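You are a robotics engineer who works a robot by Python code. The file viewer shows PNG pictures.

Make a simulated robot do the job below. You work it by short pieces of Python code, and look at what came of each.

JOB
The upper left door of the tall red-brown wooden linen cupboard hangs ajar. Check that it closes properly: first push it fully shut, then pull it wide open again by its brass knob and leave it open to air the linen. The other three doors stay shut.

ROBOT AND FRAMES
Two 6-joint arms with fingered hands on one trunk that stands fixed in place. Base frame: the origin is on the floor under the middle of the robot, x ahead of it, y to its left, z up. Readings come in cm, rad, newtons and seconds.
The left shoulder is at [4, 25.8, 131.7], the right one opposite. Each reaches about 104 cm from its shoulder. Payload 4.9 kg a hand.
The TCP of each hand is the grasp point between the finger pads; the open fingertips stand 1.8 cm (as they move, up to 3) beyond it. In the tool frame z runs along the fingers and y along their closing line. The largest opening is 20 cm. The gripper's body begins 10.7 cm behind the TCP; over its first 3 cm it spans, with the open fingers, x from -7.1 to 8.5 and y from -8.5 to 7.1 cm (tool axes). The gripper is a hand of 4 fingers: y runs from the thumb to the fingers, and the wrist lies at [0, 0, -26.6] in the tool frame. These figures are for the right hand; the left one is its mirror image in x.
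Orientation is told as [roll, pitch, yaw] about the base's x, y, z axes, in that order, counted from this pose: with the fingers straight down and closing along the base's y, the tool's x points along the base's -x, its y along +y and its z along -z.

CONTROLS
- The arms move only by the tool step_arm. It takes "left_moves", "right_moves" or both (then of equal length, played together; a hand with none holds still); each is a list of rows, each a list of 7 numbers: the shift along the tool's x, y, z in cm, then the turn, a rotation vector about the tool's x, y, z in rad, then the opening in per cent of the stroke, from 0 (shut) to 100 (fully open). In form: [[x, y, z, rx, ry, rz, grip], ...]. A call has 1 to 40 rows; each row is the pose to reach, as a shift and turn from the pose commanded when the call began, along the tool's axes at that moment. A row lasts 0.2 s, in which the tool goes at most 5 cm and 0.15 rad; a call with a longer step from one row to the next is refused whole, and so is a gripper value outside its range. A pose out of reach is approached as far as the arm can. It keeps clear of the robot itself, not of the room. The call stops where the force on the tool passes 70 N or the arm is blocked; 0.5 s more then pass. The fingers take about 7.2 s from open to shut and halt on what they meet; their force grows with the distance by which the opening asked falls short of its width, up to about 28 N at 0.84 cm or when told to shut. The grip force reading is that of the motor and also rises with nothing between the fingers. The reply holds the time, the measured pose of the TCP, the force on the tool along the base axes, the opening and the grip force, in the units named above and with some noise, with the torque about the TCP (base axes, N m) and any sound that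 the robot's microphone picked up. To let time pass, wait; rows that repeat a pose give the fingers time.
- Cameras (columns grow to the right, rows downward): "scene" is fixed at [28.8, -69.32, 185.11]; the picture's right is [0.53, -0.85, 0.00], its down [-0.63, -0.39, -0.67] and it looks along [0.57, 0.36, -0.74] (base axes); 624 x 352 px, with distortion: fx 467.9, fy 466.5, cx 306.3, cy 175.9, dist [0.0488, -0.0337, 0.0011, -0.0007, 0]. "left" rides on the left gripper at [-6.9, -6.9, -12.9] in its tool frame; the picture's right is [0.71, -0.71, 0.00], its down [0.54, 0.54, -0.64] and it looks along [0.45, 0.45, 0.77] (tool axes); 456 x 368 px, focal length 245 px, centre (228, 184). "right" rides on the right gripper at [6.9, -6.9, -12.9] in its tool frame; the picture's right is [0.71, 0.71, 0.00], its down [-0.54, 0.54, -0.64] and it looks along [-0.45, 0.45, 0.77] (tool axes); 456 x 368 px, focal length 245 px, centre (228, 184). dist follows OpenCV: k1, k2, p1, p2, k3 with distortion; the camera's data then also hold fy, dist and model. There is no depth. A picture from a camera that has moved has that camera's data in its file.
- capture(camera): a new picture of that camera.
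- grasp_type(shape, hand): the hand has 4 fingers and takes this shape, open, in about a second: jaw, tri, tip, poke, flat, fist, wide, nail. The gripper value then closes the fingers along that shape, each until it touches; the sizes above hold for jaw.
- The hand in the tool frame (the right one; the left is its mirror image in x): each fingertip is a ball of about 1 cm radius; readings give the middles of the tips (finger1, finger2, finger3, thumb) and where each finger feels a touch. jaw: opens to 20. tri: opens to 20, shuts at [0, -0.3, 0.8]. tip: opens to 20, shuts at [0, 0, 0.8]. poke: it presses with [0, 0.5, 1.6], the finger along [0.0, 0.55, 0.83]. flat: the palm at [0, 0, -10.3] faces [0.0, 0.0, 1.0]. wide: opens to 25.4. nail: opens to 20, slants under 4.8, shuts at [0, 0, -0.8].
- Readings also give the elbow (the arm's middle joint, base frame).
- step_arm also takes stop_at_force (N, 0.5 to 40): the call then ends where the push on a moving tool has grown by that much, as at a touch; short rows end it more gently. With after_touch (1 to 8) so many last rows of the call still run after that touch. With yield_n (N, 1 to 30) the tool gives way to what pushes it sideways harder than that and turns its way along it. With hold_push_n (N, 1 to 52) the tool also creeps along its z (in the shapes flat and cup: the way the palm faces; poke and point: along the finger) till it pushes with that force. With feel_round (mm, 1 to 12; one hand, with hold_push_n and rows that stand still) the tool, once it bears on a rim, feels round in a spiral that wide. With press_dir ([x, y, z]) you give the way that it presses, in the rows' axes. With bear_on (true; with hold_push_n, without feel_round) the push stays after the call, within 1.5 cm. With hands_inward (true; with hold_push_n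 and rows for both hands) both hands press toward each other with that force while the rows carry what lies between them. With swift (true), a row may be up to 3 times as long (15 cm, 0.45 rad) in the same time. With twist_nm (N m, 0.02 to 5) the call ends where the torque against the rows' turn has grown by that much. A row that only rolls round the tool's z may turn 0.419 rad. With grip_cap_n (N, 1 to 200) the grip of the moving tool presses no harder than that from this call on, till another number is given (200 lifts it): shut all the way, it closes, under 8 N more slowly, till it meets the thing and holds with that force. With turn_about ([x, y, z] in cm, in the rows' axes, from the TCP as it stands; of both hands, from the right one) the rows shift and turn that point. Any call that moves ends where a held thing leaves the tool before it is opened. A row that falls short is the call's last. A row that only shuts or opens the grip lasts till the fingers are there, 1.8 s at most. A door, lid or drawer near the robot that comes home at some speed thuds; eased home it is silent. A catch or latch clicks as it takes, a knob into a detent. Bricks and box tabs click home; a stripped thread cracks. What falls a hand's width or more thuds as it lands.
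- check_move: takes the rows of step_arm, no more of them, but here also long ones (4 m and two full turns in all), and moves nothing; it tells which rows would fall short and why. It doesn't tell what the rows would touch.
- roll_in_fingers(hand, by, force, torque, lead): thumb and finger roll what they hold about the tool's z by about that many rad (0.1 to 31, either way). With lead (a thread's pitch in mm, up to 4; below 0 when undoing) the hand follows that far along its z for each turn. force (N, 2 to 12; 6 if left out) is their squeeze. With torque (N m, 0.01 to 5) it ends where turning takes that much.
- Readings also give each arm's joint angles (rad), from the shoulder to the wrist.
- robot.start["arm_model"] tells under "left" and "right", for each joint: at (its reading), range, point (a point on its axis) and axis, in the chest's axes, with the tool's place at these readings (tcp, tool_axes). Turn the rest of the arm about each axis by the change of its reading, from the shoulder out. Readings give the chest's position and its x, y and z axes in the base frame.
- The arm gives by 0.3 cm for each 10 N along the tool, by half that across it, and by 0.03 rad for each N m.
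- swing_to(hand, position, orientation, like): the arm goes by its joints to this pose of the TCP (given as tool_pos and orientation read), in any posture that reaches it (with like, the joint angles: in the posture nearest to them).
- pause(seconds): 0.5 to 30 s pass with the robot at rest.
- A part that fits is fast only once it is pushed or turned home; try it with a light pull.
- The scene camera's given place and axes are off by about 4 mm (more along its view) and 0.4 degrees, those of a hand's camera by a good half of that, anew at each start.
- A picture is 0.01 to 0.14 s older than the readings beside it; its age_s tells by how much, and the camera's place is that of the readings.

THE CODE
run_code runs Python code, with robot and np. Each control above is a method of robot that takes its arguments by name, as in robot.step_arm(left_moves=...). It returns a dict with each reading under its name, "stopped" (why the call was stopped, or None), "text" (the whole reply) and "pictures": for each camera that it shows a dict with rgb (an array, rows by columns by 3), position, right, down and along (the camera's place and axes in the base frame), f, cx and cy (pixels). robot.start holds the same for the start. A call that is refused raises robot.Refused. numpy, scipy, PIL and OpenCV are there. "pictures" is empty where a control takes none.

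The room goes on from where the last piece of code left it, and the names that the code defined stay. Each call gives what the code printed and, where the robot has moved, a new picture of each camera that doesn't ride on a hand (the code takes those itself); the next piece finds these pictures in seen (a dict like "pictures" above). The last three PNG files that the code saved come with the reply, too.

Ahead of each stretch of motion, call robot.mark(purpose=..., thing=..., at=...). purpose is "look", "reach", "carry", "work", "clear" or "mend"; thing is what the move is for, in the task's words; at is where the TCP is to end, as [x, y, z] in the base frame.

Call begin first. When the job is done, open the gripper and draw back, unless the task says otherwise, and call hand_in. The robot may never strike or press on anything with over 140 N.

Request:
begin()

```text
The code runs in /workdir/runs/start0.
t: 0.0
left_tool_pos: [73.68, -2.66, 119.67]
left_orientation: [0.0, -0.002, -0.527]
left_wrist_force: [0.7, -0.6, 0.6]
left_wrist_torque: [0.0, 0.01, -0.01]
left_gripper_width: 19.96
left_gripper_force: 0.0
left_shape: jaw
left_fingertips: [[-11.03, 0.0, 0.76], [-0.03, 11.04, 0.76], [11.07, 0.0, 0.83], [0.03, -11.01, 0.82]]
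left_joint angles: [1.527, -0.391, 0.0, 0.447, 1.052, -2.608, 2.498]
left_elbow: [38.84, 11.69, 133.53]
right_tool_pos: [43.14, -49.12, 126.83]
right_orientation: [0.001, -0.001, -0.529]
right_wrist_force: [-0.6, -0.1, 0.0]
right_wrist_torque: [0.02, -0.01, -0.01]
right_gripper_width: 19.98
right_gripper_force: 0.1
right_shape: jaw
right_fingertips: [[10.82, -0.02, 0.72], [-0.01, 10.9, 0.84], [-10.91, 0.03, 0.88], [-0.01, -10.98, 0.81]]
right_joint angles: [0.157, 2.152, 0.0, 1.89, -1.573, 1.88, 1.763]
right_elbow: [3.94, -57.12, 152.21]
chest position: [-0.05, 0.02, 131.57]
chest axes: [[1.0, 0.0, 0.0], [0.0, 1.0, 0.0], [0.0, 0.0, 1.0]]
at 0 s; pictures: scene
```

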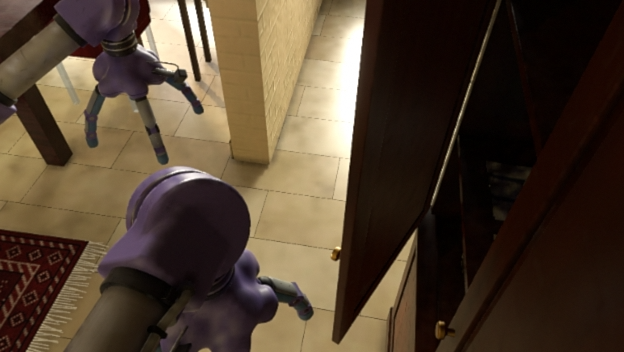

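```python
from PIL import Image
import cv2, json
print(robot.start.keys())
print(robot.start['arm_model'])
P={}
for c in ['scene','left','right']:
    r=robot.capture(camera=c)
    p=r['pictures'][c]; P[c]=p
    print(c,{k:v for k,v in p.items() if k!='rgb'})
    im=p['rgb']
    g=(255*(im/255.)**0.55).astype(np.uint8)
    Image.fromarray(g).resize((im.shape[1]*2,im.shape[0]*2),Image.LANCZOS).save(c+'.png')
```

```text
dict_keys(['stopped', 'text', 't', 'left_tool_pos', 'left_orientation', 'left_wrist_force', 'left_wrist_torque', 'left_gripper_width', 'left_gripper_force', 'left_shape', 'left_fingertips', 'left_joint angles', 'left_elbow', 'right_tool_pos', 'right_orientation', 'right_wrist_force', 'right_wrist_torque', 'right_gripper_width', 'right_gripper_force', 'right_shape', 'right_fingertips', 'right_joint angles', 'right_elbow', 'chest position', 'chest axes', 'pictures', 'arm_model'])
{'left': {'at': [1.52716, -0.39148, 0.0, 0.44715, 1.05243, -2.60805, 2.49826], 'range': [[-1.15192, 2.96706], [-0.40143, 2.56563], [0.0, 0.0], [0.03491, 2.51327], [-2.86234, 2.86234], [-2.86234, 2.86234], [-3.00197, 3.00197]], 'point': [[4.0, 18.16, 0.0], [4.0, 25.81, 0.0], [14.34, 21.54, -0.45], [38.6, 11.57, 1.77], [50.62, 6.65, 3.8], [73.66, -2.65, 14.5], [73.66, -2.65, 9.0]], 'axis': [[0.0, -1.0, 0.0], [0.0436, 0.0, 0.999], [0.0, 0.0, 0.0], [-0.3812, -0.9244, 0.0166], [-0.8516, 0.344, -0.3956], [-0.8602, -0.1005, 0.5], [-0.0002, -0.0001, 1.0]], 'slides': [False, False, False, False, False, False, False], 'tcp': [73.67, -2.65, -12.07], 'tool_axes': [[-0.8643, 0.503, -0.0001], [0.503, 0.8643, 0.0002], [0.0002, 0.0001, -1.0]]}, 'right': {'at': [0.15638, 2.15199, 0.0, 1.88984, -1.57202, 1.87955, 1.76331], 'range': [[-1.15192, 2.96706], [-0.40143, 2.56563], [0.0, 0.0], [0.03491, 2.51327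], [-2.86234, 2.86234], [-2.86234, 2.86234], [-3.00197, 3.00197]], 'point': [[4.0, -18.17, 0.0], [4.0, -25.81, 0.0], [3.04, -35.17, 6.07], [4.04, -57.0, 20.75], [17.08, -56.26, 22.31], [43.18, -49.17, 21.71], [43.18, -49.17, 16.21]], 'axis': [[0.0, -1.0, 0.0], [-0.9878, 0.0, -0.1558], [0.0, 0.0, 0.0], [-0.1302, 0.549, 0.8256], [0.9648, 0.2621, -0.0221], [0.2848, 0.8178, -0.5001], [0.0002, 0.0, -1.0]], 'slides': [False, False, False, False, False, False, False], 'tcp': [43.18, -49.17, -4.86], 'tool_axes': [[-0.8641, 0.5034, -0.0002], [0.5034, 0.8641, 0.0001], [0.0002, 0.0, -1.0]]}}
scene {'position': array([ 28.8 , -69.32, 185.11]), 'right': array([ 0.5324, -0.8465,  0.    ]), 'down': array([-0.6271, -0.3943, -0.6718]), 'along': array([ 0.5687,  0.3576, -0.7407]), 'f': 467.9, 'cx': 306.3, 'cy': 175.9, 'fy': 466.5, 'dist': array([ 0.0488, -0.0337,  0.0011, -0.0007,  0.    ]), 'model': 'radial', 'age_s': 0.121}
left {'position': array([ 76.18, -12.19, 132.51]), 'right': array([-0.9668, -0.2552, -0.0014]), 'down': array([-0.1965,  0.7406,  0.6425]), 'along': array([-0.163 ,  0.6215, -0.7663]), 'f': 245.3, 'cx': 228.0, 'cy': 184.0, 'age_s': 0.113}
right {'position': array([ 33.63, -51.68, 139.94]), 'right': array([-2.553e-01,  9.668e-01,  8.000e-04]), 'down': array([0.7404, 0.195 , 0.6433]), 'along': array([ 0.6218,  0.1649, -0.7656]), 'f': 245.3, 'cx': 228.0, 'cy': 184.0, 'age_s': 0.132}
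at 0 s; pictures: scene.png, left.png, right.png
```

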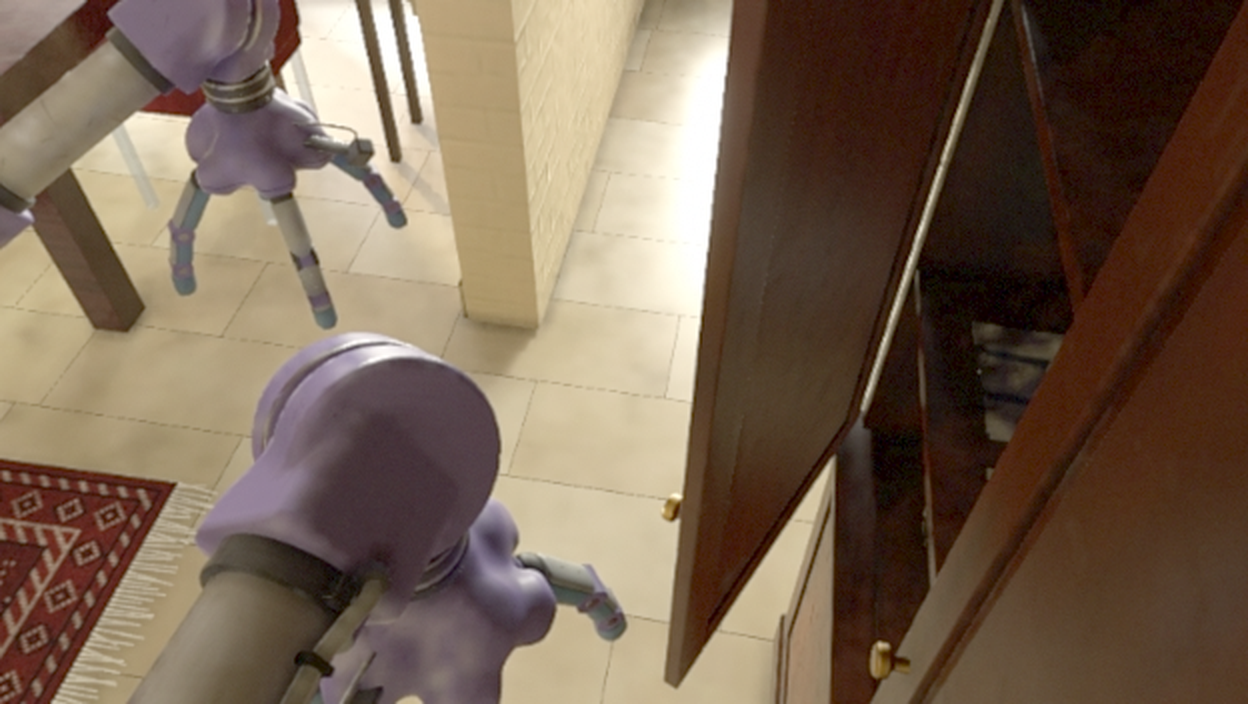

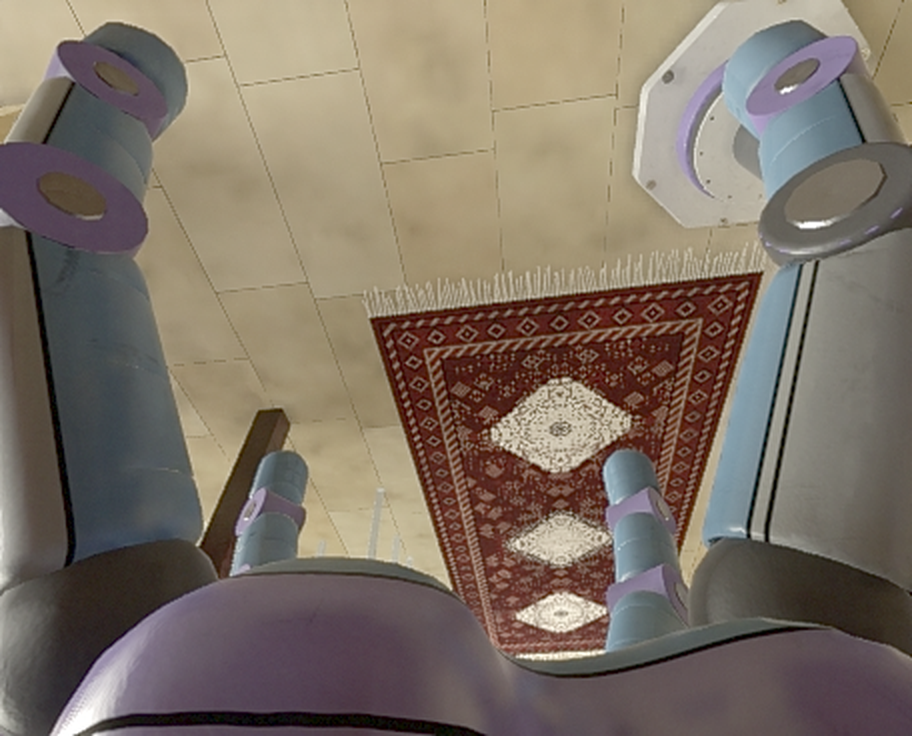

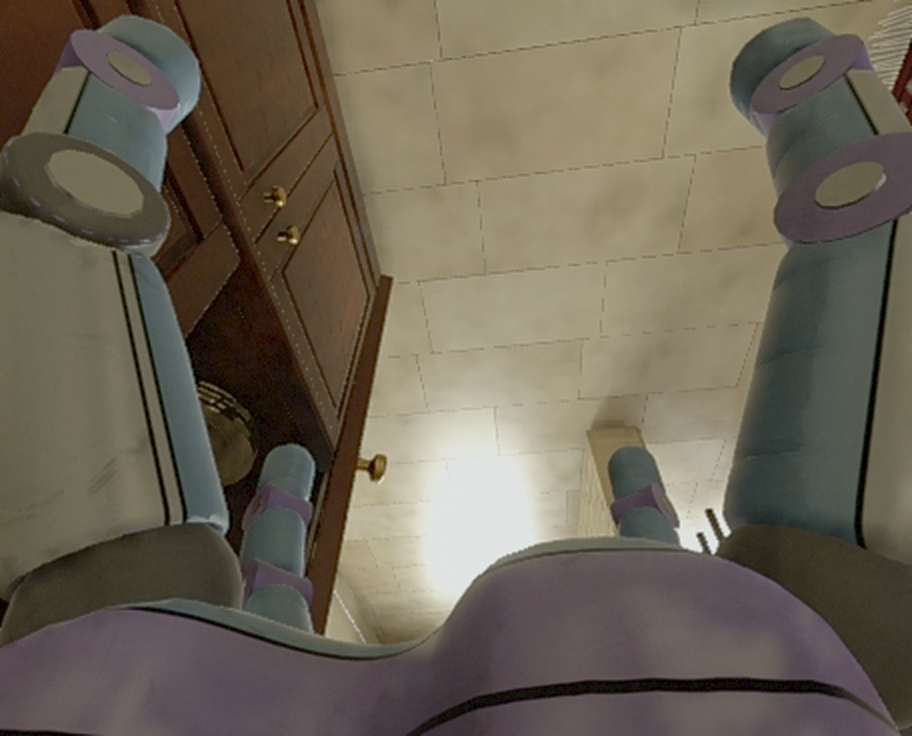

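```python
from PIL import ImageDraw
def avg(cam,n=6):
    ps=[robot.capture(camera=cam)['pictures'][cam] for _ in range(n)]
    p=dict(ps[-1]); p['rgb']=np.mean([q['rgb'].astype(float) for q in ps],0)
    for k in ['position','right','down','along']: p[k]=np.mean([q[k] for q in ps],0)
    return p
def crop(p,x0,y0,x1,y1,s,name,gam=0.5,step=20,pts=None,gain=1):
    im=p['rgb'].astype(float)
    g=np.clip(255*(gain*im/255.)**gam,0,255).astype(np.uint8)[y0:y1,x0:x1]
    I=Image.fromarray(g).resize(((x1-x0)*s,(y1-y0)*s),Image.BICUBIC)
    d=ImageDraw.Draw(I)
    for x in range((x0//step+1)*step,x1,step):
        X=(x-x0+.5)*s; d.line([X,0,X,8],fill='cyan'); d.text((X+2,8),str(x),fill='cyan')
        for y in range((y0//step+1)*step,y1,step):
            Y=(y-y0+.5)*s; d.ellipse([X-1,Y-1,X+1,Y+1],fill='cyan')
    for y in range((y0//step+1)*step,y1,step):
        Y=(y-y0+.5)*s; d.line([0,Y,8,Y],fill='cyan'); d.text((10,Y-5),str(y),fill='cyan')
    if pts is not None:
        for u,v in pts:
            X=(u-x0+.5)*s;Y=(v-y0+.5)*s
            d.ellipse([X-2,Y-2,X+2,Y+2],outline='lime')
    I.save(name)
def ray(p,u,v):
    K=np.array([[p['f'],0,p['cx']],[0,p.get('fy',p['f']),p['cy']],[0,0,1.]])
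    xy=cv2.undistortPoints(np.array([[[u,v]]],float),K,np.array(p.get('dist',np.zeros(5)),float))[0,0]
    d=xy[0]*np.array(p['right'])+xy[1]*np.array(p['down'])+np.array(p['along'])
    return np.array(p['position'],float),d/np.linalg.norm(d)
def proj(p,X):
    X=np.atleast_2d(np.array(X,float))-p['position']
    c=X@np.array([p['right'],p['down'],p['along']]).T
    K=np.array([[p['f'],0,p['cx']],[0,p.get('fy',p['f']),p['cy']],[0,0,1.]])
    return cv2.projectPoints(c,np.zeros(3),np.zeros(3),K,np.array(p.get('dist',np.zeros(5)),float))[0][:,0]
def tri(*rs):
    A=np.zeros((3,3));b=np.zeros(3)
    for o,d in rs:
        M=np.eye(3)-np.outer(d,d);A+=M;b+=M@o
    X=np.linalg.solve(A,b)
    return X,[round(np.linalg.norm(np.cross(X-o,d)),2) for o,d in rs]
def atz(r,z):
    o,d=r; return o+d*(z-o[2])/d[2]
np.set_printoptions(precision=3,suppress=True)
S0=avg('scene',8);R0=avg('right',8)
crop(S0,310,150,520,352,5,'a.png')
crop(R0,90,60,230,330,4,'b.png')
crop(S0,310,0,624,352,3,'c.png',gam=0.4)
```

```text
at 0 s; pictures: a.png, b.png, c.png
```

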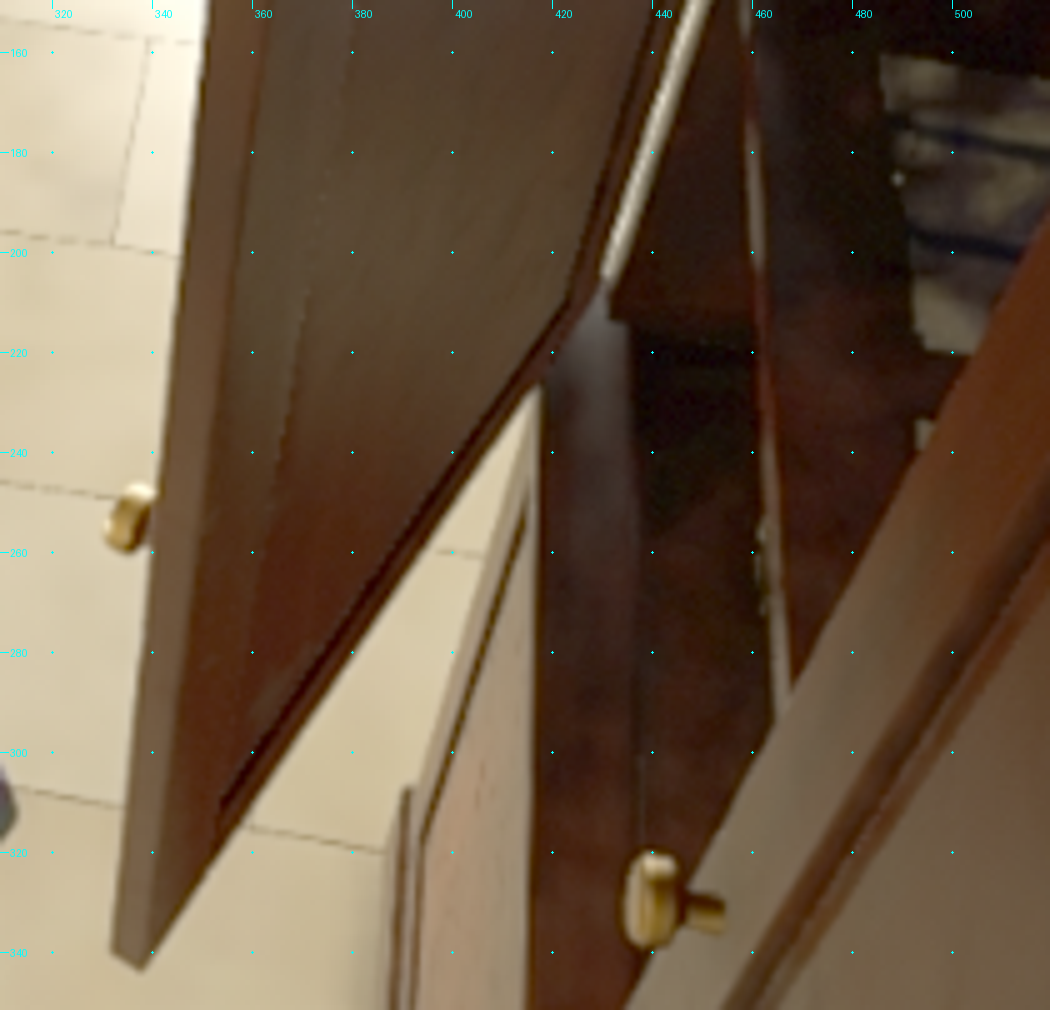

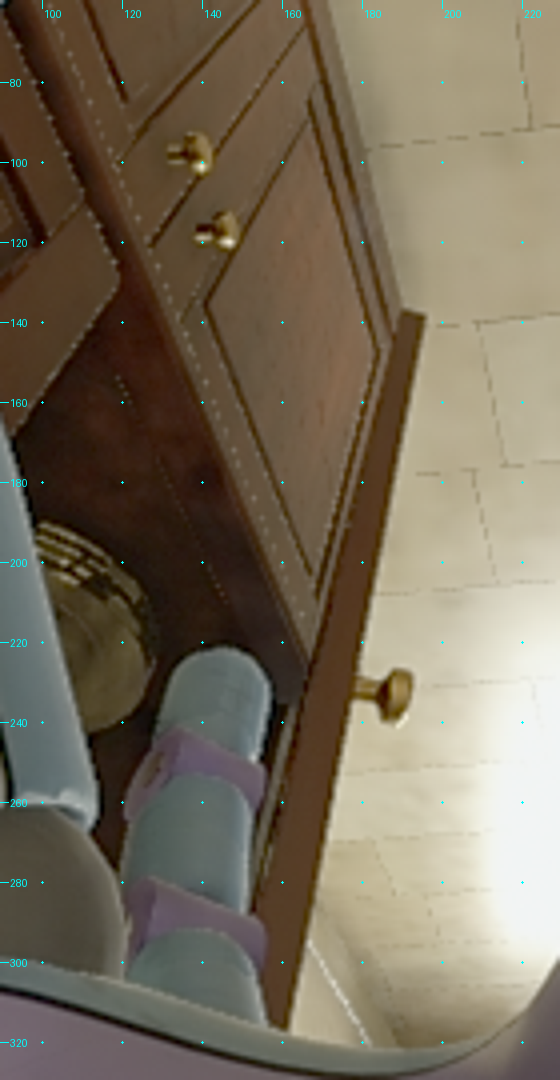

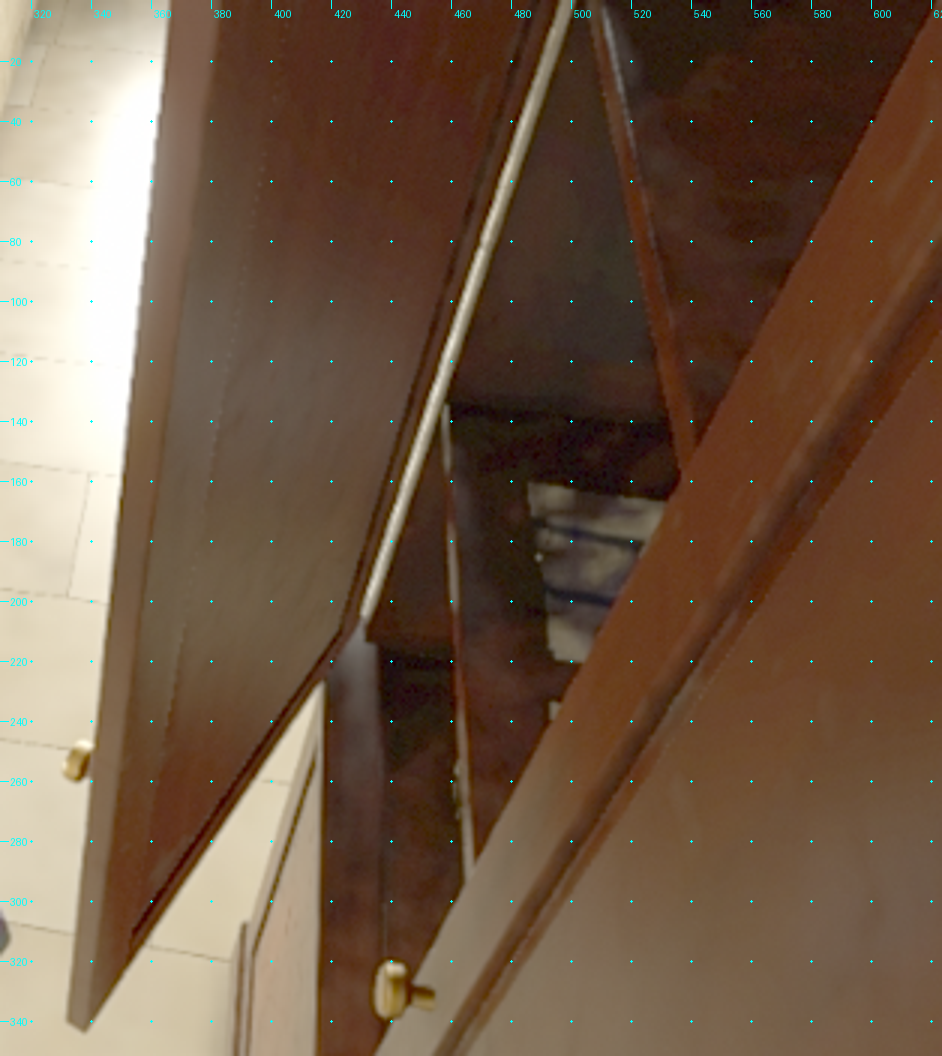

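```python
K0,e=tri(ray(S0,335.8,253),ray(R0,189,233.3));print('knob',K0,e)
C1,e=tri(ray(S0,331.7,340),ray(R0,196,138));print('outer corner',C1,e)
C2,e=tri(ray(S0,338,344),ray(R0,190,137));print('inner corner',C2,e)
zb=(C1[2]+C2[2])/2
print('hinge bottom',atz(ray(S0,429,206),zb), atz(ray(S0,417,226),zb))
print('right knob',atz(ray(S0,440,329.5),K0[2]),atz(ray(S0,453,332.5),K0[2]))
print('right door corner',atz(ray(R0,119.5,130),zb),atz(ray(R0,95,67),zb))
print('lower door top',atz(ray(R0,127,120),zb-3),atz(ray(R0,165,215),zb-3), atz(ray(S0,417,240),zb),atz(ray(S0,415,350),zb))
print('floor', atz(ray(R0,189,135),0),atz(ray(R0,170,60),0),atz(ray(S0,390,310),0),atz(ray(S0,388,350),0))
for uv in [(430,204),(446,150),(494,0),(364,10),(332,338),(436,349),(615,5)]:
    o,d=ray(S0,*uv);print(uv,np.degrees(np.arctan2(d[1],d[0])))
```

```text
knob [ 72.697 -48.725 109.657] [np.float64(0.61), np.float64(0.61)]
outer corner [ 69.019 -51.079  80.123] [np.float64(0.65), np.float64(0.65)]
inner corner [ 68.851 -52.766  80.544] [np.float64(0.6), np.float64(0.6)]
hinge bottom [118.039 -54.491  80.333] [109.674 -54.401  80.333]
right knob [ 69.279 -70.192 109.657] [ 69.946 -72.19  109.657]
right door corner [ 71.18  -71.755  80.333] [ 56.246 -76.809  80.333]
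lower door top [ 69.416 -70.725  77.333] [105.056 -57.054  77.333] [105.363 -56.233  80.333] [ 77.471 -67.554  80.333]
floor [114.144 -56.025   0.   ] [ 73.123 -72.494   0.   ] [124.911 -50.613   0.   ] [109.046 -57.179   0.   ]
(430, 204) 9.372434061577271
(446, 150) 9.506266935213434
(494, 0) 9.434020459183898
(364, 10) 24.672660048269144
(332, 338) 24.676098992483933
(436, 349) -2.3533057520074685
(615, 5) -2.528110968906054
at 0 s; pictures: none, as the robot has not moved
```

```python
from scipy.spatial.transform import Rotation as Rot, Slerp
from scipy.optimize import least_squares
AM=robot.start['arm_model']; CH=np.array([0,0,131.7])
R00=np.diag([-1.,1,-1])
def rpy2R(o): return Rot.from_euler('xyz',o).as_matrix()@R00
def R2rpy(R): return Rot.from_matrix(R@R00).as_euler('xyz')
print(rpy2R(robot.start['right_orientation']))
def fk(h,q):
    m=AM[h];R=np.eye(3);t=np.zeros(3);pts=[]
    for i in range(7):
        p=np.array(m['point'][i]);a=np.array(m['axis'][i])
        pts.append(R@p+t+CH)
        if np.linalg.norm(a)<.5: continue
        Ri=Rot.from_rotvec(a/np.linalg.norm(a)*(q[i]-m['at'][i])).as_matrix()
        t=R@(p-Ri@p)+t;R=R@Ri
    return R@np.array(m['tcp'])+t+CH,R@np.array(m['tool_axes']).T,pts
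IDX=[0,1,3,4,5,6]
def ik(h,p,R,q0):
    rg=np.array(AM[h]['range'])[IDX]
    def full(x):
        q=np.zeros(7);q[IDX]=x;return q
    def f(x):
        pp,RR,_=fk(h,full(x));return np.r_[pp-p,30*Rot.from_matrix(RR@R.T).as_rotvec()]
    s=least_squares(f,np.clip(np.array(q0)[IDX],rg[:,0]+1e-4,rg[:,1]-1e-4),bounds=(rg[:,0],rg[:,1]))
    return full(s.x),np.linalg.norm(s.fun)
def Rh(head,tilt=0,roll=0):
    h=np.radians(head);t=np.radians(tilt)
    z=np.array([np.cos(h)*np.cos(t),np.sin(h)*np.cos(t),-np.sin(t)])
    x=np.array([np.sin(h),-np.cos(h),0]);y=np.cross(z,x)
    return np.c_[x,y,z]@Rot.from_rotvec([0,0,np.radians(roll)]).as_matrix()
print(Rh(-68.5))
rng=np.random.default_rng(0)
def allik(h,p,R,n=25):
    rg=np.array(AM[h]['range']);out=[]
    for _ in range(n):
        q,e=ik(h,np.array(p,float),R,rng.uniform(rg[:,0],rg[:,1]))
        if e<.05 and not any(np.abs(q-o).max()<.05 for o in out): out.append(q)
    return out
for p,hd in [([72,-43,110],-68.5),([76,-67,110],-68.5),([89,-19,110],-45)]:
    print(p)
    for q in allik('right',p,Rh(hd)): print('  ',q,fk('right',q)[2][3])
```

```text
[[-0.863  0.505  0.001]
 [ 0.505  0.863  0.   ]
 [-0.001  0.001 -1.   ]]
[[-0.93   0.     0.367]
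 [-0.367  0.    -0.93 ]
 [ 0.    -1.     0.   ]]
[72, -43, 110]
   [ 0.469 -0.163  0.     1.426  1.109  1.47   0.801] [ 23.556 -19.74  100.329]
   [ 0.469 -0.163  0.     1.426 -1.183 -1.47  -1.491] [ 23.554 -19.743 100.328]
[76, -67, 110]
   [0.61  0.299 0.    1.167 1.581 1.284 0.963] [ 27.123 -36.795 104.35 ]
   [ 0.61   0.299  0.     1.167 -0.846 -1.284 -1.463] [ 27.121 -36.798 104.349]
[89, -19, 110]
   [ 0.844 -0.381  0.     0.743  1.002  1.252  1.165] [ 32.066 -11.934 111.13 ]
   [ 0.844 -0.381  0.     0.743 -1.446 -1.252 -1.282] [ 32.065 -11.936 111.127]
at 0 s; pictures: none, as the robot has not moved
```

```python
def u2(a): a=np.radians(a);return np.array([np.cos(a),np.sin(a),0])
def knob(th,H=np.array([116.,-53.5,109.7]),phi=21.5,L=43.5,off=2.6):
    return H+L*u2(180+phi-th)+off*u2(90+phi-th)
print(knob(25),knob(0))
q=np.array([0.844,-0.381,0,0.743,-1.446,-1.252,-1.282])
for th in [60,65,70,75,80,85,90]:
    s=''
    for rel in [-20,-10,0,10,20,30,40,50]:
        best=min((ik('right',knob(th),Rh(21.5-th+rel,t),q)[1],t) for t in [0,12,25])
        s+=' %d:%.1f(%d)'%(rel,*best)
    print(th,knob(th),s)
L0=avg('left',8)
def tips(r,h):
    R=rpy2R(r[h+'_orientation']);return np.array(r[h+'_tool_pos'])+np.array(r[h+'_fingertips'])@R.T
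pts=np.r_[proj(S0,tips(robot.start,'left')),proj(S0,tips(robot.start,'right'))];print(pts)
crop(S0,60,80,360,352,4,'a.png',gam=0.9,pts=pts)
pts=proj(R0,tips(robot.start,'right'));print(pts)
crop(R0,0,0,456,368,3,'b.png',gam=0.8,pts=pts)
```

```text
[ 72.74  -48.249 109.7  ] [ 74.574 -67.024 109.7  ]
60 [ 83.575 -24.386 109.7  ]  -20:0.0(12) -10:0.0(12) 0:0.0(12) 10:0.0(0) 20:0.0(25) 30:0.0(12) 40:0.0(25) 50:0.0(0)
65 [ 86.236 -21.671 109.7  ]  -20:0.0(25) -10:0.0(25) 0:0.0(0) 10:0.0(12) 20:0.0(12) 30:0.0(12) 40:0.0(12) 50:0.0(25)
70 [ 89.123 -19.198 109.7  ]  -20:3.7(25) -10:0.6(25) 0:0.0(12) 10:0.0(0) 20:0.0(12) 30:0.0(25) 40:0.0(0) 50:0.0(25)
75 [ 92.215 -16.986 109.7  ]  -20:8.0(25) -10:4.9(25) 0:1.9(25) 10:0.0(12) 20:0.0(12) 30:0.0(0) 40:0.0(0) 50:0.0(0)
80 [ 95.488 -15.052 109.7  ]  -20:12.4(25) -10:9.3(25) 0:6.2(25) 10:3.2(25) 20:0.3(25) 30:0.0(25) 40:0.0(12) 50:0.0(25)
85 [ 98.917 -13.41  109.7  ]  -20:16.7(25) -10:13.7(25) 0:10.6(25) 10:7.7(25) 20:4.8(25) 30:1.9(12) 40:0.0(12) 50:0.0(25)
90 [102.476 -12.074 109.7  ]  -20:21.1(25) -10:18.1(25) 0:15.1(25) 10:12.1(25) 20:9.2(25) 30:6.4(12) 40:3.7(12) 50:1.2(12)
[[201.347 112.682]
 [137.378  98.97 ]
 [ 95.858 145.839]
 [165.846 162.276]
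 [143.925 400.29 ]
 [202.411 287.323]
 [307.751 318.407]
 [266.69  445.319]]
[[384.907  36.507]
 [314.162 234.071]
 [142.476 233.781]
 [ 70.141  33.391]]
at 0 s; pictures: a.png, b.png
```

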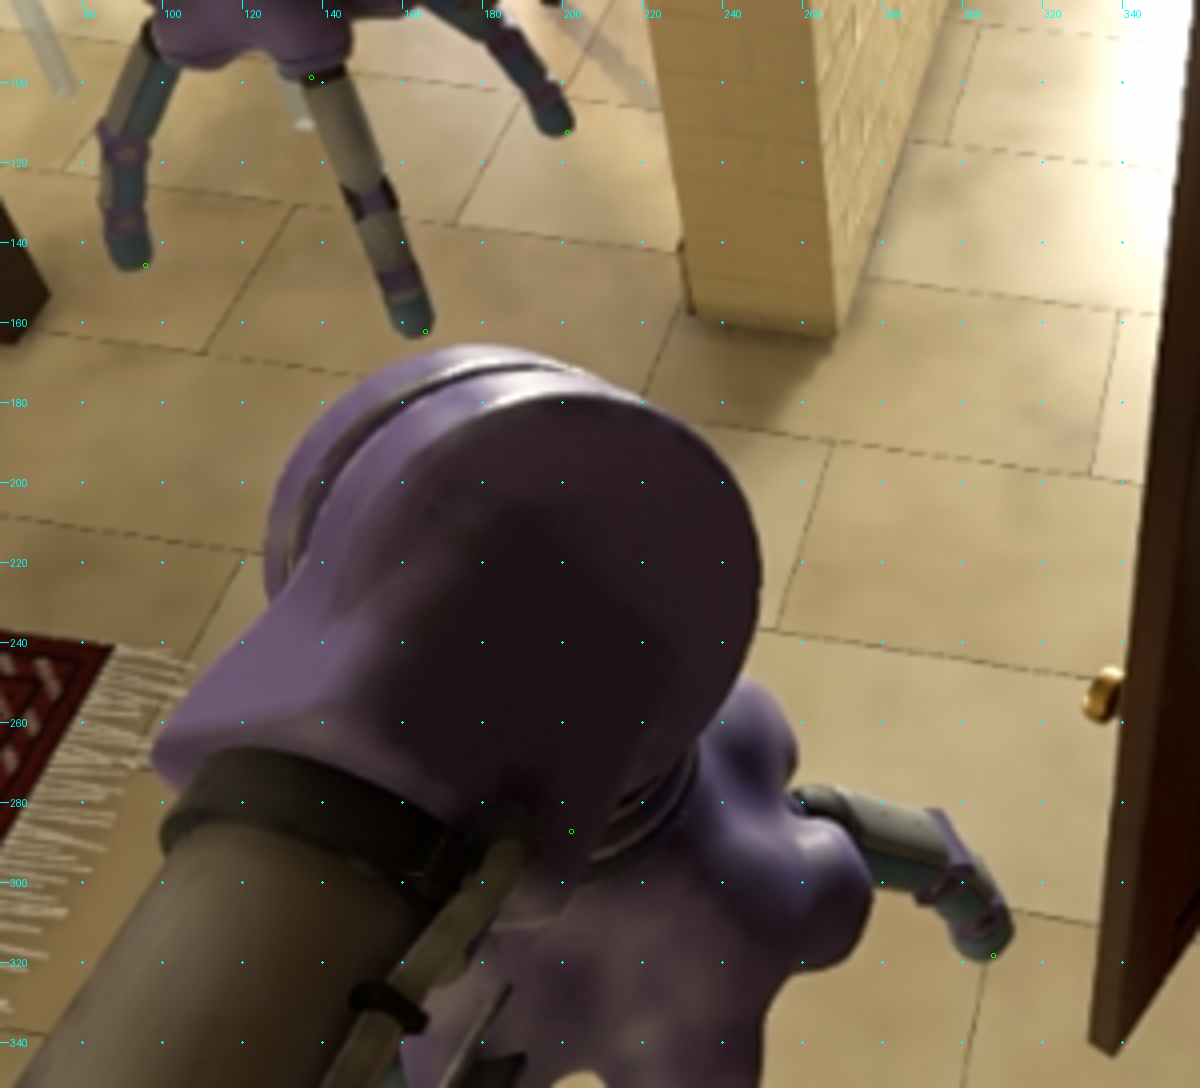

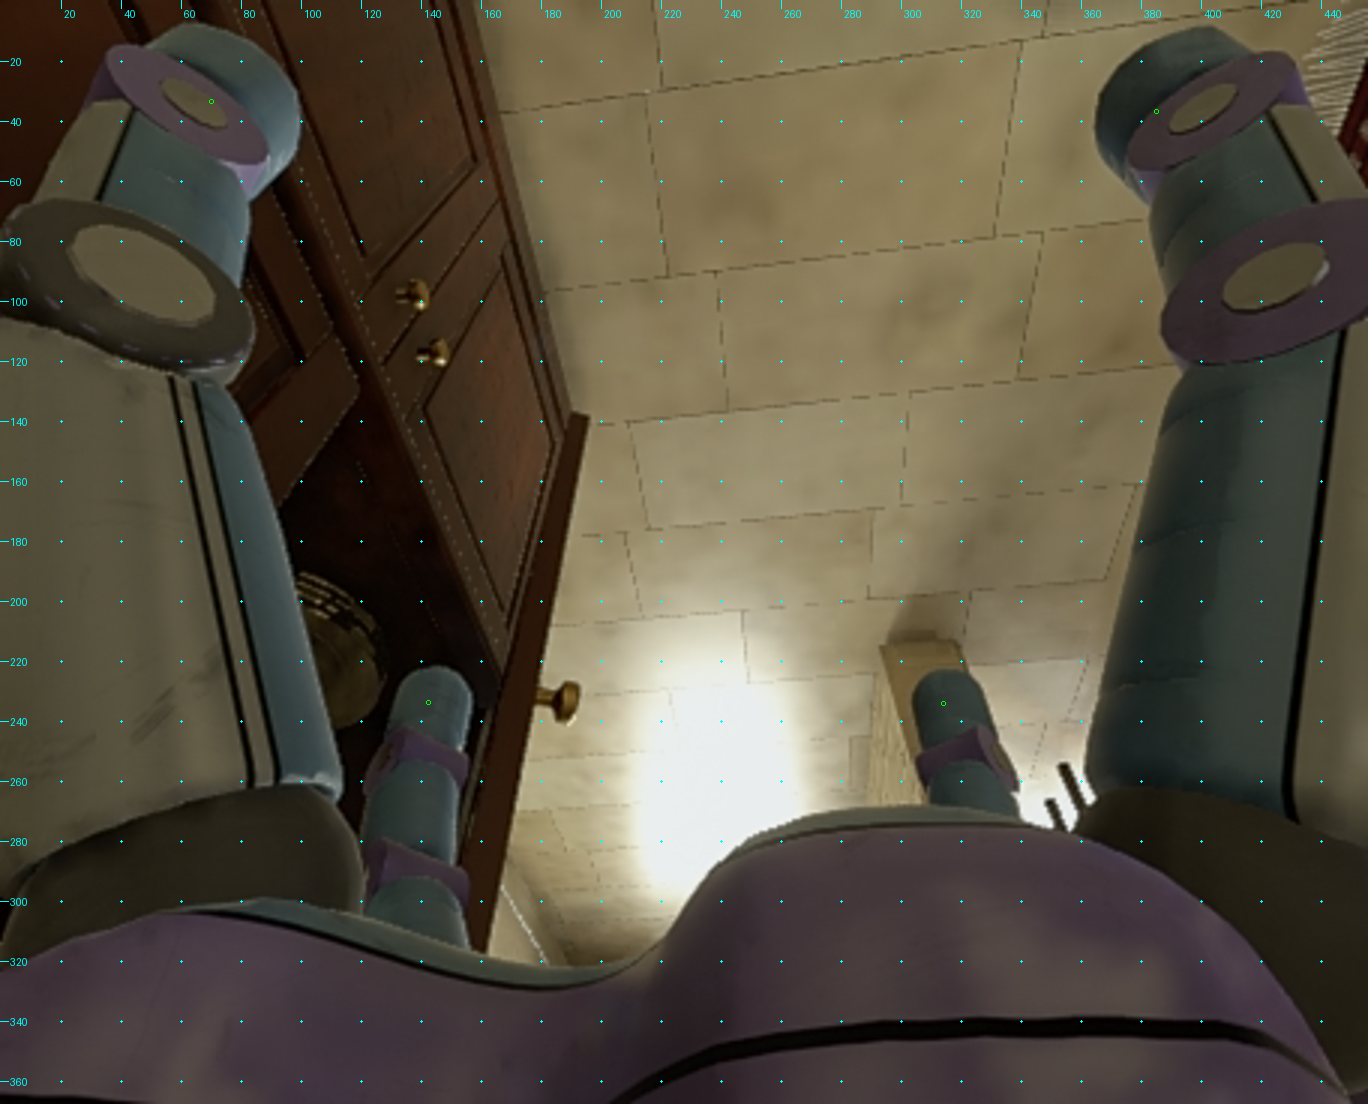

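```python
# calibrate scene camera on the fingertips
def adj(p,x):
    q=dict(p);Rr=Rot.from_rotvec(x[:3]).as_matrix()
    for k in ['right','down','along']: q[k]=Rr@p[k]
    q['position']=p['position']+x[3:6];return q
TL=tips(robot.start,'left');TR=tips(robot.start,'right')
X3=np.array([TL[0],TL[2],TL[3],TR[2]]);U=np.array([[198,108.5],[92,141.5],[162.2,158],[304.7,312]])
s=least_squares(lambda x:np.r_[(proj(adj(S0,x),X3)-U).ravel()/0.7,x[:3]/0.007,x[3:]/0.4],np.zeros(6));xs=s.x;print(xs,s.fun)
S0c=adj(S0,xs)
K0,e=tri(ray(S0c,335.8,253),ray(R0,189,233.3));print('knob',K0,e)
C1,e=tri(ray(S0c,331.7,340),ray(R0,196,138));print('outer corner',C1,e)
C2,e=tri(ray(S0c,338,344),ray(R0,190,137));print('inner corner',C2,e)
zb=(C1[2]+C2[2])/2
print('hinge bottom',atz(ray(S0c,429,206),zb), atz(ray(S0c,417,226),zb))
print('right knob',atz(ray(S0c,440,329.5),K0[2]),atz(ray(S0c,453,332.5),K0[2]))
q0=np.array(robot.start['right_joint angles'])
R1=Rh(-75,5);p1=K0-11*R1[:,2]
print(p1)
for q1 in allik('right',p1,R1):
    print('target',q1)
    for s in np.linspace(0,1,11):
        p,R,pts=fk('right',q0+(q1-q0)*s);print('  ',p,'z',R[:,2],'wrist',pts[5],'elbow',pts[3])
```

```text
[-0.005  0.003 -0.006 -0.249 -0.276 -0.197] [-0.177 -0.229  0.114  0.143  0.325 -0.162 -0.131  0.387 -0.762  0.482
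 -0.793 -0.622 -0.69  -0.494]
knob [ 72.342 -49.218 109.606] [np.float64(0.07), np.float64(0.07)]
outer corner [ 69.412 -51.493  78.574] [np.float64(0.05), np.float64(0.05)]
inner corner [ 69.25  -53.206  78.981] [np.float64(0.0), np.float64(0.0)]
hinge bottom [118.347 -55.693  78.777] [109.925 -55.551  78.777]
right knob [ 68.622 -71.089 109.606] [ 69.28  -73.084 109.606]
[ 69.506 -38.634 110.565]
target [ 0.509 -0.276  0.     1.414 -1.16  -1.678 -1.443]
   [ 43.177 -49.187 126.861] z [ 0.001 -0.001 -1.   ] wrist [ 43.166 -49.165 153.431] elbow [  4.027 -57.    152.45 ]
   [ 52.764 -48.707 125.056] z [ 0.337  0.196 -0.921] wrist [ 43.813 -53.92  149.524] elbow [  4.845 -61.011 144.488]
   [ 61.723 -47.686 126.026] z [ 0.629  0.363 -0.687] wrist [ 45.016 -57.34  144.292] elbow [  6.384 -62.958 135.911]
   [ 69.023 -47.666 128.914] z [ 0.835  0.427 -0.346] wrist [ 46.826 -59.009 138.111] elbow [  8.58  -62.725 127.267]
   [ 74.127 -49.388 131.969] z [0.938 0.347 0.019] wrist [ 49.212 -58.606 131.47 ] elbow [ 11.289 -60.328 119.1  ]
   [ 77.022 -52.453 133.308] z [0.94  0.131 0.315] wrist [ 52.048 -55.936 124.934] elbow [ 14.304 -55.905 111.914]
   [ 78.053 -55.47  131.714] z [ 0.863 -0.17   0.475] wrist [ 55.11  -50.958 119.096] elbow [ 17.363 -49.718 106.142]
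   [ 77.648 -56.618 127.146] z [ 0.736 -0.482  0.475] wrist [ 58.09  -43.802 114.53 ] elbow [ 20.179 -42.128 102.114]
   [ 76.084 -54.389 120.773] z [ 0.582 -0.738  0.34 ] wrist [ 60.612 -34.768 111.741] elbow [ 22.457 -33.581 100.04 ]
   [ 73.404 -48.199 114.556] z [ 0.419 -0.899  0.13 ] wrist [ 62.27  -24.321 111.114] elbow [ 23.922 -24.578  99.999]
   [ 69.506 -38.634 110.565] z [ 0.258 -0.962 -0.087] wrist [ 62.658 -13.066 112.879] elbow [ 24.347 -15.647 101.933]
target [ 0.509 -0.276  0.     1.414  0.965  1.678  0.682]
   [ 43.177 -49.187 126.861] z [ 0.001 -0.001 -1.   ] wrist [ 43.166 -49.165 153.431] elbow [  4.027 -57.    152.45 ]
   [ 43.921 -41.538 126.016] z [ 0.004  0.466 -0.885] wrist [ 43.813 -53.92  149.524] elbow [  4.845 -61.011 144.488]
   [ 44.49  -35.427 129.275] z [-0.02   0.825 -0.565] wrist [ 45.015 -57.34  144.292] elbow [  6.384 -62.958 135.911]
   [ 44.76  -32.703 134.997] z [-0.078  0.99  -0.117] wrist [ 46.826 -59.009 138.112] elbow [  8.58  -62.725 127.266]
   [ 44.993 -34.104 140.842] z [-0.159  0.922  0.353] wrist [ 49.212 -58.606 131.472] elbow [ 11.29  -60.327 119.099]
   [ 45.77  -39.02  144.439] z [-0.236  0.637  0.734] wrist [ 52.048 -55.936 124.936] elbow [ 14.304 -55.905 111.913]
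   [ 47.773 -45.614 144.069] z [-0.276  0.201  0.94 ] wrist [ 55.11  -50.959 119.098] elbow [ 17.364 -49.717 106.141]
   [ 51.485 -51.257 139.164] z [-0.248 -0.281  0.927] wrist [ 58.09  -43.803 114.532] elbow [ 20.18  -42.126 102.114]
   [ 56.899 -53.203 130.512] z [-0.14  -0.694  0.706] wrist [ 60.614 -34.769 111.742] elbow [ 22.458 -33.579 100.04 ]
   [ 63.346 -49.308 120.085] z [ 0.041 -0.94   0.338] wrist [ 62.272 -24.322 111.114] elbow [ 23.924 -24.575 100.   ]
   [ 69.506 -38.634 110.565] z [ 0.258 -0.962 -0.087] wrist [ 62.66  -13.065 112.879] elbow [ 24.349 -15.644 101.935]
at 0 s; pictures: none, as the robot has not moved
```

```python
from scipy.interpolate import BSpline
from scipy.optimize import minimize
import time
def rodr(a,t):
    K=np.array([[0,-a[2],a[1]],[a[2],0,-a[0]],[-a[1],a[0],0]]);return np.eye(3)+np.sin(t)*K+(1-np.cos(t))*K@K
_M={h:(np.array(AM[h]['point']),[np.array(a)/max(np.linalg.norm(a),1e-9) for a in AM[h]['axis']]) for h in AM}
def fk(h,q):
    m=AM[h];R=np.eye(3);t=np.zeros(3);pts=[];PP,AA=_M[h]
    for i in range(7):
        p=PP[i];pts.append(R@p+t+CH)
        if i==2: continue
        Ri=rodr(AA[i],q[i]-m['at'][i]);t=R@(p-Ri@p)+t;R=R@Ri
    return R@np.array(m['tcp'])+t+CH,R@np.array(m['tool_axes']).T,pts
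HP=np.array([[14.6,0,-1,1.5],[-14.6,0,-1,1.5],[0,9,1,1.5],[0,-9,1,1.5],[0,0,-14,7.5],[6.9,-6.9,-13,3],[0,0,-26.6,9]])
Hg=np.array([117.,-55.]);Eg=np.array([69.3,-52.3]);nf=u2(111.5)[:2]
def clear(p,R):
    X=(p+HP[:,:3]@R.T)[:,:2]
    d1=(X-np.array([69.3,-73]))@nf-3
    t=np.clip((X-Eg)@(Hg-Eg)/np.sum((Hg-Eg)**2),0,1)
    d2=np.linalg.norm(X-Eg-t[:,None]*(Hg-Eg),axis=1)-1
    d3=X[:,0]-18
    return np.minimum(np.minimum(d1,d2),d3)-HP[:,3]
R1=Rh(-75,8);p1=K0-12*R1[:,2]+np.array([-1.5,0,0])
q1,e=ik('right',p1,R1,[0.509,-0.276,0,1.414,-1.16,-1.678,-1.443]);print(q1,e)
q1b,e=ik('right',p1,R1,[0.509,-0.276,0,1.414,0.965,1.678,0.682]);print(q1b,e)
from math import comb
def bez(C,s):
    n=len(C)-1;B=np.array([[comb(n,i)*t**i*(1-t)**(n-i) for i in range(n+1)] for t in s]);return B@C
ss=np.linspace(0,1,21)
def res(x,qe):
    C=np.linspace(q0,qe,5);C[1:4,IDX]+=x.reshape(3,6);Q=bez(C,ss)
    F=[fk('right',q) for q in Q];Pp=np.array([f[0] for f in F]);RR=np.array([f[1] for f in F])
    cl=np.array([clear(f[0],f[1]) for f in F])
    rg=np.array(AM['right']['range'])
    lim=np.maximum(0,np.maximum(rg[:,0]+.1-Q,Q-rg[:,1]+.1))[:,IDX]
    return np.r_[np.diff(Pp,axis=0).ravel(),18*np.diff(RR,axis=0).ravel(),12*np.diff(Q,axis=0).ravel(),3*np.maximum(0,7-cl).ravel(),100*lim.ravel()]
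sol=[]
for qe in [q1,q1b]:
    s=least_squares(res,np.zeros(18),args=(qe,),max_nfev=40)
    C=np.linspace(q0,qe,5);C[1:4,IDX]+=s.x.reshape(3,6);sol.append(C);print('cost',s.cost)
    for q in bez(C,np.linspace(0,1,11)):
        p,R,pts=fk('right',q);print(q,p,R[:,2],round(clear(p,R).min(),1))
```

```text
[ 0.481 -0.316  0.     1.501 -1.135 -1.695 -1.505] 3.3053714133520365e-14
[ 0.481 -0.316  0.     1.501  0.976  1.695  0.606] 4.620182245351151e-14
cost 532.2839408650085
[ 0.157  2.152  0.     1.89  -1.573  1.88   1.763] [ 43.177 -49.187 126.861] [ 0.001 -0.001 -1.   ] 11.1
[ 0.144  2.054  0.     2.004 -1.523  1.554  1.661] [ 47.685 -44.543 122.355] [ 0.185  0.081 -0.979] 6.7
[ 0.03   1.939  0.     2.02  -1.445  1.171  1.467] [ 53.771 -40.568 117.287] [ 0.358  0.252 -0.899] 10.9
[-0.125  1.769  0.     2.    -1.351  0.787  1.169] [ 58.728 -37.523 111.601] [ 0.514  0.435 -0.74 ] 6.9
[-0.273  1.526  0.     1.984 -1.253  0.433  0.771] [ 61.269 -36.127 106.023] [ 0.679  0.527 -0.511] 7.3
[-0.373  1.206  0.     1.991 -1.162  0.123  0.291] [ 61.665 -36.278 101.894] [ 0.853  0.452 -0.26 ] 7.0
[-0.398  0.827  0.     2.019 -1.088 -0.149 -0.234] [ 61.356 -37.434 100.535] [ 0.979  0.201 -0.04 ] 6.9
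[-0.328  0.424  0.     2.041 -1.04  -0.41  -0.752] [ 61.653 -39.349 101.903] [ 0.982 -0.166  0.088] 7.3
[-0.156  0.048  0.     2.011 -1.027 -0.707 -1.195] [ 63.095 -40.908 104.031] [ 0.848 -0.526  0.062] 8.3
[ 0.118 -0.228  0.     1.862 -1.056 -1.106 -1.48 ] [ 66.052 -39.731 105.846] [ 0.628 -0.771 -0.104] 7.6
[ 0.481 -0.316  0.     1.501 -1.135 -1.695 -1.505] [ 67.766 -37.74  111.276] [ 0.256 -0.957 -0.139] 9.9
cost 468.958369523078
[ 0.157  2.152  0.     1.89  -1.573  1.88   1.763] [ 43.177 -49.187 126.861] [ 0.001 -0.001 -1.   ] 11.1
[ 0.118  1.968  0.     1.801 -1.291  1.743  1.802] [ 46.664 -43.873 124.669] [ 0.062  0.411 -0.909] 7.9
[ 0.066  1.717  0.     1.734 -1.055  1.621  1.796] [ 49.781 -39.324 122.497] [ 0.118  0.76  -0.639] 7.1
[ 0.016  1.416  0.     1.68  -0.845  1.514  1.754] [ 52.54  -36.279 120.709] [ 0.199  0.953 -0.228] 6.7
[-0.018  1.084  0.     1.632 -0.648  1.423  1.68 ] [ 55.058 -35.014 119.213] [0.309 0.923 0.231] 8.7
[-0.025  0.744  0.     1.586 -0.449  1.353  1.578] [ 57.348 -35.212 117.742] [0.414 0.665 0.622] 10.9
[ 0.002  0.415  0.     1.543 -0.235  1.312  1.449] [ 59.387 -36.121 116.216] [0.465 0.244 0.851] 8.3
[0.067 0.12  0.    1.504 0.006 1.31  1.292] [ 61.234 -37.043 114.809] [ 0.441 -0.228  0.868] 7.0
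[ 0.17  -0.116  0.     1.478  0.282  1.362  1.103] [ 63.014 -37.689 113.598] [ 0.361 -0.64   0.678] 7.1
[ 0.31  -0.27   0.     1.472  0.603  1.483  0.877] [ 64.99  -38.009 112.347] [ 0.278 -0.906  0.319] 8.7
[ 0.481 -0.316  0.     1.501  0.976  1.695  0.606] [ 67.766 -37.74  111.276] [ 0.256 -0.957 -0.139] 9.9
at 0 s; pictures: none, as the robot has not moved
```

```python
def rows_from(pc,Rc,poses,grips):
    if np.isscalar(grips): grips=[grips]*len(poses)
    return [list(map(float,np.r_[Rc.T@(p-pc),Rot.from_matrix(Rc.T@R).as_rotvec(),g])) for (p,R),g in zip(poses,grips)]
def steps(rows):
    a=np.r_[np.zeros((1,7)),np.array(rows)];r=Rot.from_rotvec(a[:,3:6])
    return np.linalg.norm(np.diff(a[:,:3],axis=0),axis=1).max(),(r[:-1].inv()*r[1:]).magnitude().max()
pc,Rc,_=fk('right',q0)
cand=[]
for C in sol:
    s=np.linspace(0,1,400);Q=bez(C,s);F=[fk('right',q) for q in Q]
    r=Rot.from_matrix([f[1] for f in F]);d=np.r_[0,np.cumsum((r[:-1].inv()*r[1:]).magnitude())];print('rot',d[-1])
    w=np.minimum(1,np.minimum(np.arange(1,41),np.arange(40,0,-1))/3.);u=np.cumsum(w)/w.sum()
    Q=bez(C,np.interp(u*d[-1],d,s))
    rows=rows_from(pc,Rc,[fk('right',q)[:2] for q in Q],30);print(steps(rows));cand.append((rows,Q))
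    r=robot.check_move(right_moves=rows);print(r)
ql0=np.array(robot.start['left_joint angles']);pl,Rl,_=fk('left',ql0)
for tgt,yaw in [([62,26,116],0),([66,26,118],0),([60,24,112],-0.2)]:
    print(ik('left',np.array(tgt),rpy2R([0,0,yaw]),ql0),ik('left',np.array(tgt),Rl,ql0))
```

```text
rot 4.298388404688723
(np.float64(2.4376090089176494), np.float64(0.11310752129717938))
{'stopped': None, 'text': "right hand would fall short: row 34, 35, 36, 37, 38, 39, 40 (row 34: the arm would meet the robot's body; short by 1.2 cm and 0.105 rad; no clear posture reaches the last pose from here; it does with the tool turned by [0.506, 0.14, 0.0] rad about the base axes)\nright fingertips at the last pose, as now bent (base frame): [[57.4, -41.3, 111.1], [67.6, -37.0, 100.3], [78.5, -35.7, 111.1], [68.4, -40.0, 122.0]]", 'right hand would fall short': "row 34, 35, 36, 37, 38, 39, 40 (row 34: the arm would meet the robot's body; short by 1.2 cm and 0.105 rad; no clear posture reaches the last pose from here; it does with the tool turned by [0.506, 0.14, 0.0] rad about the base axes)", 'right fingertips at the last pose, as now bent (base frame)': [[57.4, -41.3, 111.1], [67.6, -37.0, 100.3], [78.5, -35.7, 111.1], [68.4, -40.0, 122.0]], 'pictures': {}}
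rot 4.745491990886017
(np.float64(1.9666297183566313), np.float64(0.12488179439573181))
{'stopped': None, 'text': 'right hand would fall short: row 27, 33, 34, 35, 36, 37, 38, 39, 40 (row 27: joint 4 at its end (1 is at the shoulder); short by 0.5 cm and 3.7 rad; no clear posture reaches the last pose from here; it does with the tool turned by [0.506, 0.14, 0.0] rad about the base axes)\nright fingertips at the last pose, as now bent (base frame): [[57.4, -41.3, 111.1], [67.6, -37.0, 100.3], [78.5, -35.7, 111.1], [68.4, -40.0, 122.0]]', 'right hand would fall short': 'row 27, 33, 34, 35, 36, 37, 38, 39, 40 (row 27: joint 4 at its end (1 is at the shoulder); short by 0.5 cm and 3.7 rad; no clear posture reaches the last pose from here; it does with the tool turned by [0.506, 0.14, 0.0] rad about the base axes)', 'right fingertips at the last pose, as now bent (base frame)': [[57.4, -41.3, 111.1], [67.6, -37.0, 100.3], [78.5, -35.7, 111.1], [68.4, -40.0, 122.0]], 'pictures': {}}
(array([ 1.7  ,  0.003,  0.   ,  0.035,  1.183, -2.738,  2.75 ]), np.float64(13.9344040361592)) (array([ 1.7  ,  0.003,  0.   ,  0.035,  1.182, -2.738,  2.224]), np.float64(13.935036113848282))
(array([ 1.731,  0.003,  0.   ,  0.035,  1.095, -2.637,  2.663]), np.float64(10.612973057655608)) (array([ 1.731,  0.003,  0.   ,  0.035,  1.094, -2.637,  2.136]), np.float64(10.613609959738806))
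(array([ 1.636, -0.032,  0.   ,  0.035,  1.128, -2.674,  2.529]), np.float64(15.818569755223551)) (array([ 1.636, -0.032,  0.   ,  0.035,  1.128, -2.674,  2.203]), np.float64(15.818875955858289))
at 0 s; pictures: scene
```

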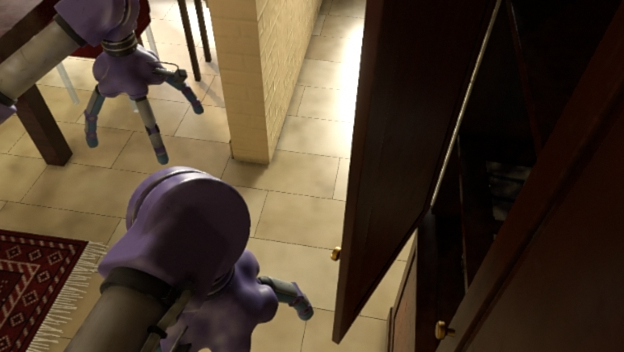

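```python
def chk(p,R,h='right'):
    r=robot.check_move(**{h+'_moves':rows_from(pc,Rc,[(np.array(p,float),R)],30)})
    return r['text'].split('\n')[0]
for hd,tl,back in [(-75,8,12),(-68,8,10),(-68,8,5),(-60,8,10),(-60,20,10),(-68,20,10),(-50,10,10)]:
    R=Rh(hd,tl);p=K0-back*R[:,2];q,e=ik('right',p,R,q1)
    print(hd,tl,back,q,chk(p,R))
for th,hd,tl in [(0,-68.5,0),(25,-60,0),(40,-50,0),(55,-40,0),(65,-40,0),(75,-40,0)]:
    R=Rh(hd,tl);p=knob(th)-R[:,2];q,e=ik('right',p,R,q1)
    print(th,hd,q,round(e,1),chk(p,R))
```

```text
-75 8 12 [ 0.523 -0.299  0.     1.441 -1.113 -1.711 -1.478] right hand would fall short: row 1 (row 1: joint 2 at its end (1 is at the shoulder); short by 27.0 cm and 1.326 rad; no clear posture reaches the last pose from here; it does with the tool turned by [-0.192, -0.017, -0.192] rad about the base axes)
-68 8 10 [ 0.418 -0.263  0.     1.608 -1.082 -1.529 -1.65 ] right hand would fall short: row 1 (row 1: joint 2 at its end (1 is at the shoulder); short by 25.5 cm and 1.344 rad; no clear posture reaches the last pose from here; it does with the tool turned by [-0.367, -0.087, -0.367] rad about the base axes)
-68 8 5 [ 0.457 -0.136  0.     1.554 -0.956 -1.539 -1.629] right hand would fall short: row 1 (row 1: joint 2 at its end (1 is at the shoulder); short by 25.9 cm and 1.326 rad; another posture of the arm reaches the last pose)
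-60 8 10 [ 0.303 -0.249  0.     1.781 -1.024 -1.357 -1.83 ] right hand would fall short: row 1 (row 1: joint 2 at its end (1 is at the shoulder); short by 24.2 cm and 1.379 rad; no clear posture reaches the last pose from here; it does with the tool turned by [0.017, -0.035, 0.262] rad about the base axes)
-60 20 10 [ 0.426 -0.209  0.     1.823 -0.672 -1.643 -1.923] right hand would fall short: row 1 (row 1: joint 2 at its end (1 is at the shoulder); short by 22.9 cm and 1.222 rad; no clear posture reaches the last pose from here; it does with the tool turned by [-0.052, 0.07, -0.244] rad about the base axes)
-68 20 10 [ 0.525 -0.23   0.     1.659 -0.75  -1.759 -1.74 ] right hand would fall short: row 1 (row 1: joint 2 at its end (1 is at the shoulder); short by 24.2 cm and 1.187 rad; no clear posture reaches the last pose from here; it does with the tool turned by [0.14, 0.122, -0.175] rad about the base axes)
-50 10 10 [ 0.2   -0.17   0.     1.973 -0.772 -1.266 -2.055] right hand would fall short: row 1 (row 1: joint 2 at its end (1 is at the shoulder); short by 22.1 cm and 1.379 rad; no clear posture reaches the last pose from here; it does with the tool turned by [-0.192, -0.175, 0.0] rad about the base axes)
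0 -68.5 [ 0.548  0.3    0.     1.259 -0.814 -1.317 -1.478] 0.0 right hand would fall short: row 1 (row 1: joint 2 at its end (1 is at the shoulder); short by 28.3 cm and 1.257 rad; another posture of the arm reaches the last pose)
25 -60 [ 0.375 -0.035  0.     1.569 -1.042 -1.28  -1.64 ] 0.0 right hand would fall short: row 1 (row 1: joint 2 at its end (1 is at the shoulder); short by 26.9 cm and 1.449 rad; another posture of the arm reaches the last pose)
40 -50 [ 0.349 -0.243  0.     1.579 -1.238 -1.08  -1.733] 0.0 right hand would fall short: row 1 (row 1: joint 2 at its end (1 is at the shoulder); short by 31.8 cm and 1.588 rad; no clear posture reaches the last pose from here; it does with the tool turned by [0.0, 0.0, 0.262] rad about the base axes)
55 -40 [ 0.418 -0.362  0.     1.438 -1.369 -0.924 -1.745] 0.0 right hand would fall short: row 1 (row 1: joint 2 at its end (1 is at the shoulder); short by 40.1 cm and 1.71 rad; no clear posture reaches the last pose from here; it does with the tool turned by [0.0, 0.0, 0.524] rad about the base axes)
65 -40 [ 0.601 -0.393  0.     1.136 -1.461 -1.027 -1.547] 0.0 right hand would fall short: row 1 (row 1: joint 2 at its end (1 is at the shoulder); short by 46.9 cm and 1.745 rad; no clear posture reaches the last pose from here)
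75 -40 [ 0.911 -0.38   0.     0.62  -1.48  -1.179 -1.243] 0.0 right hand would fall short: row 1 (row 1: joint 2 at its end (1 is at the shoulder); short by 54.0 cm and 1.763 rad; no clear posture reaches the last pose from here)
at 0 s; pictures: scene
```

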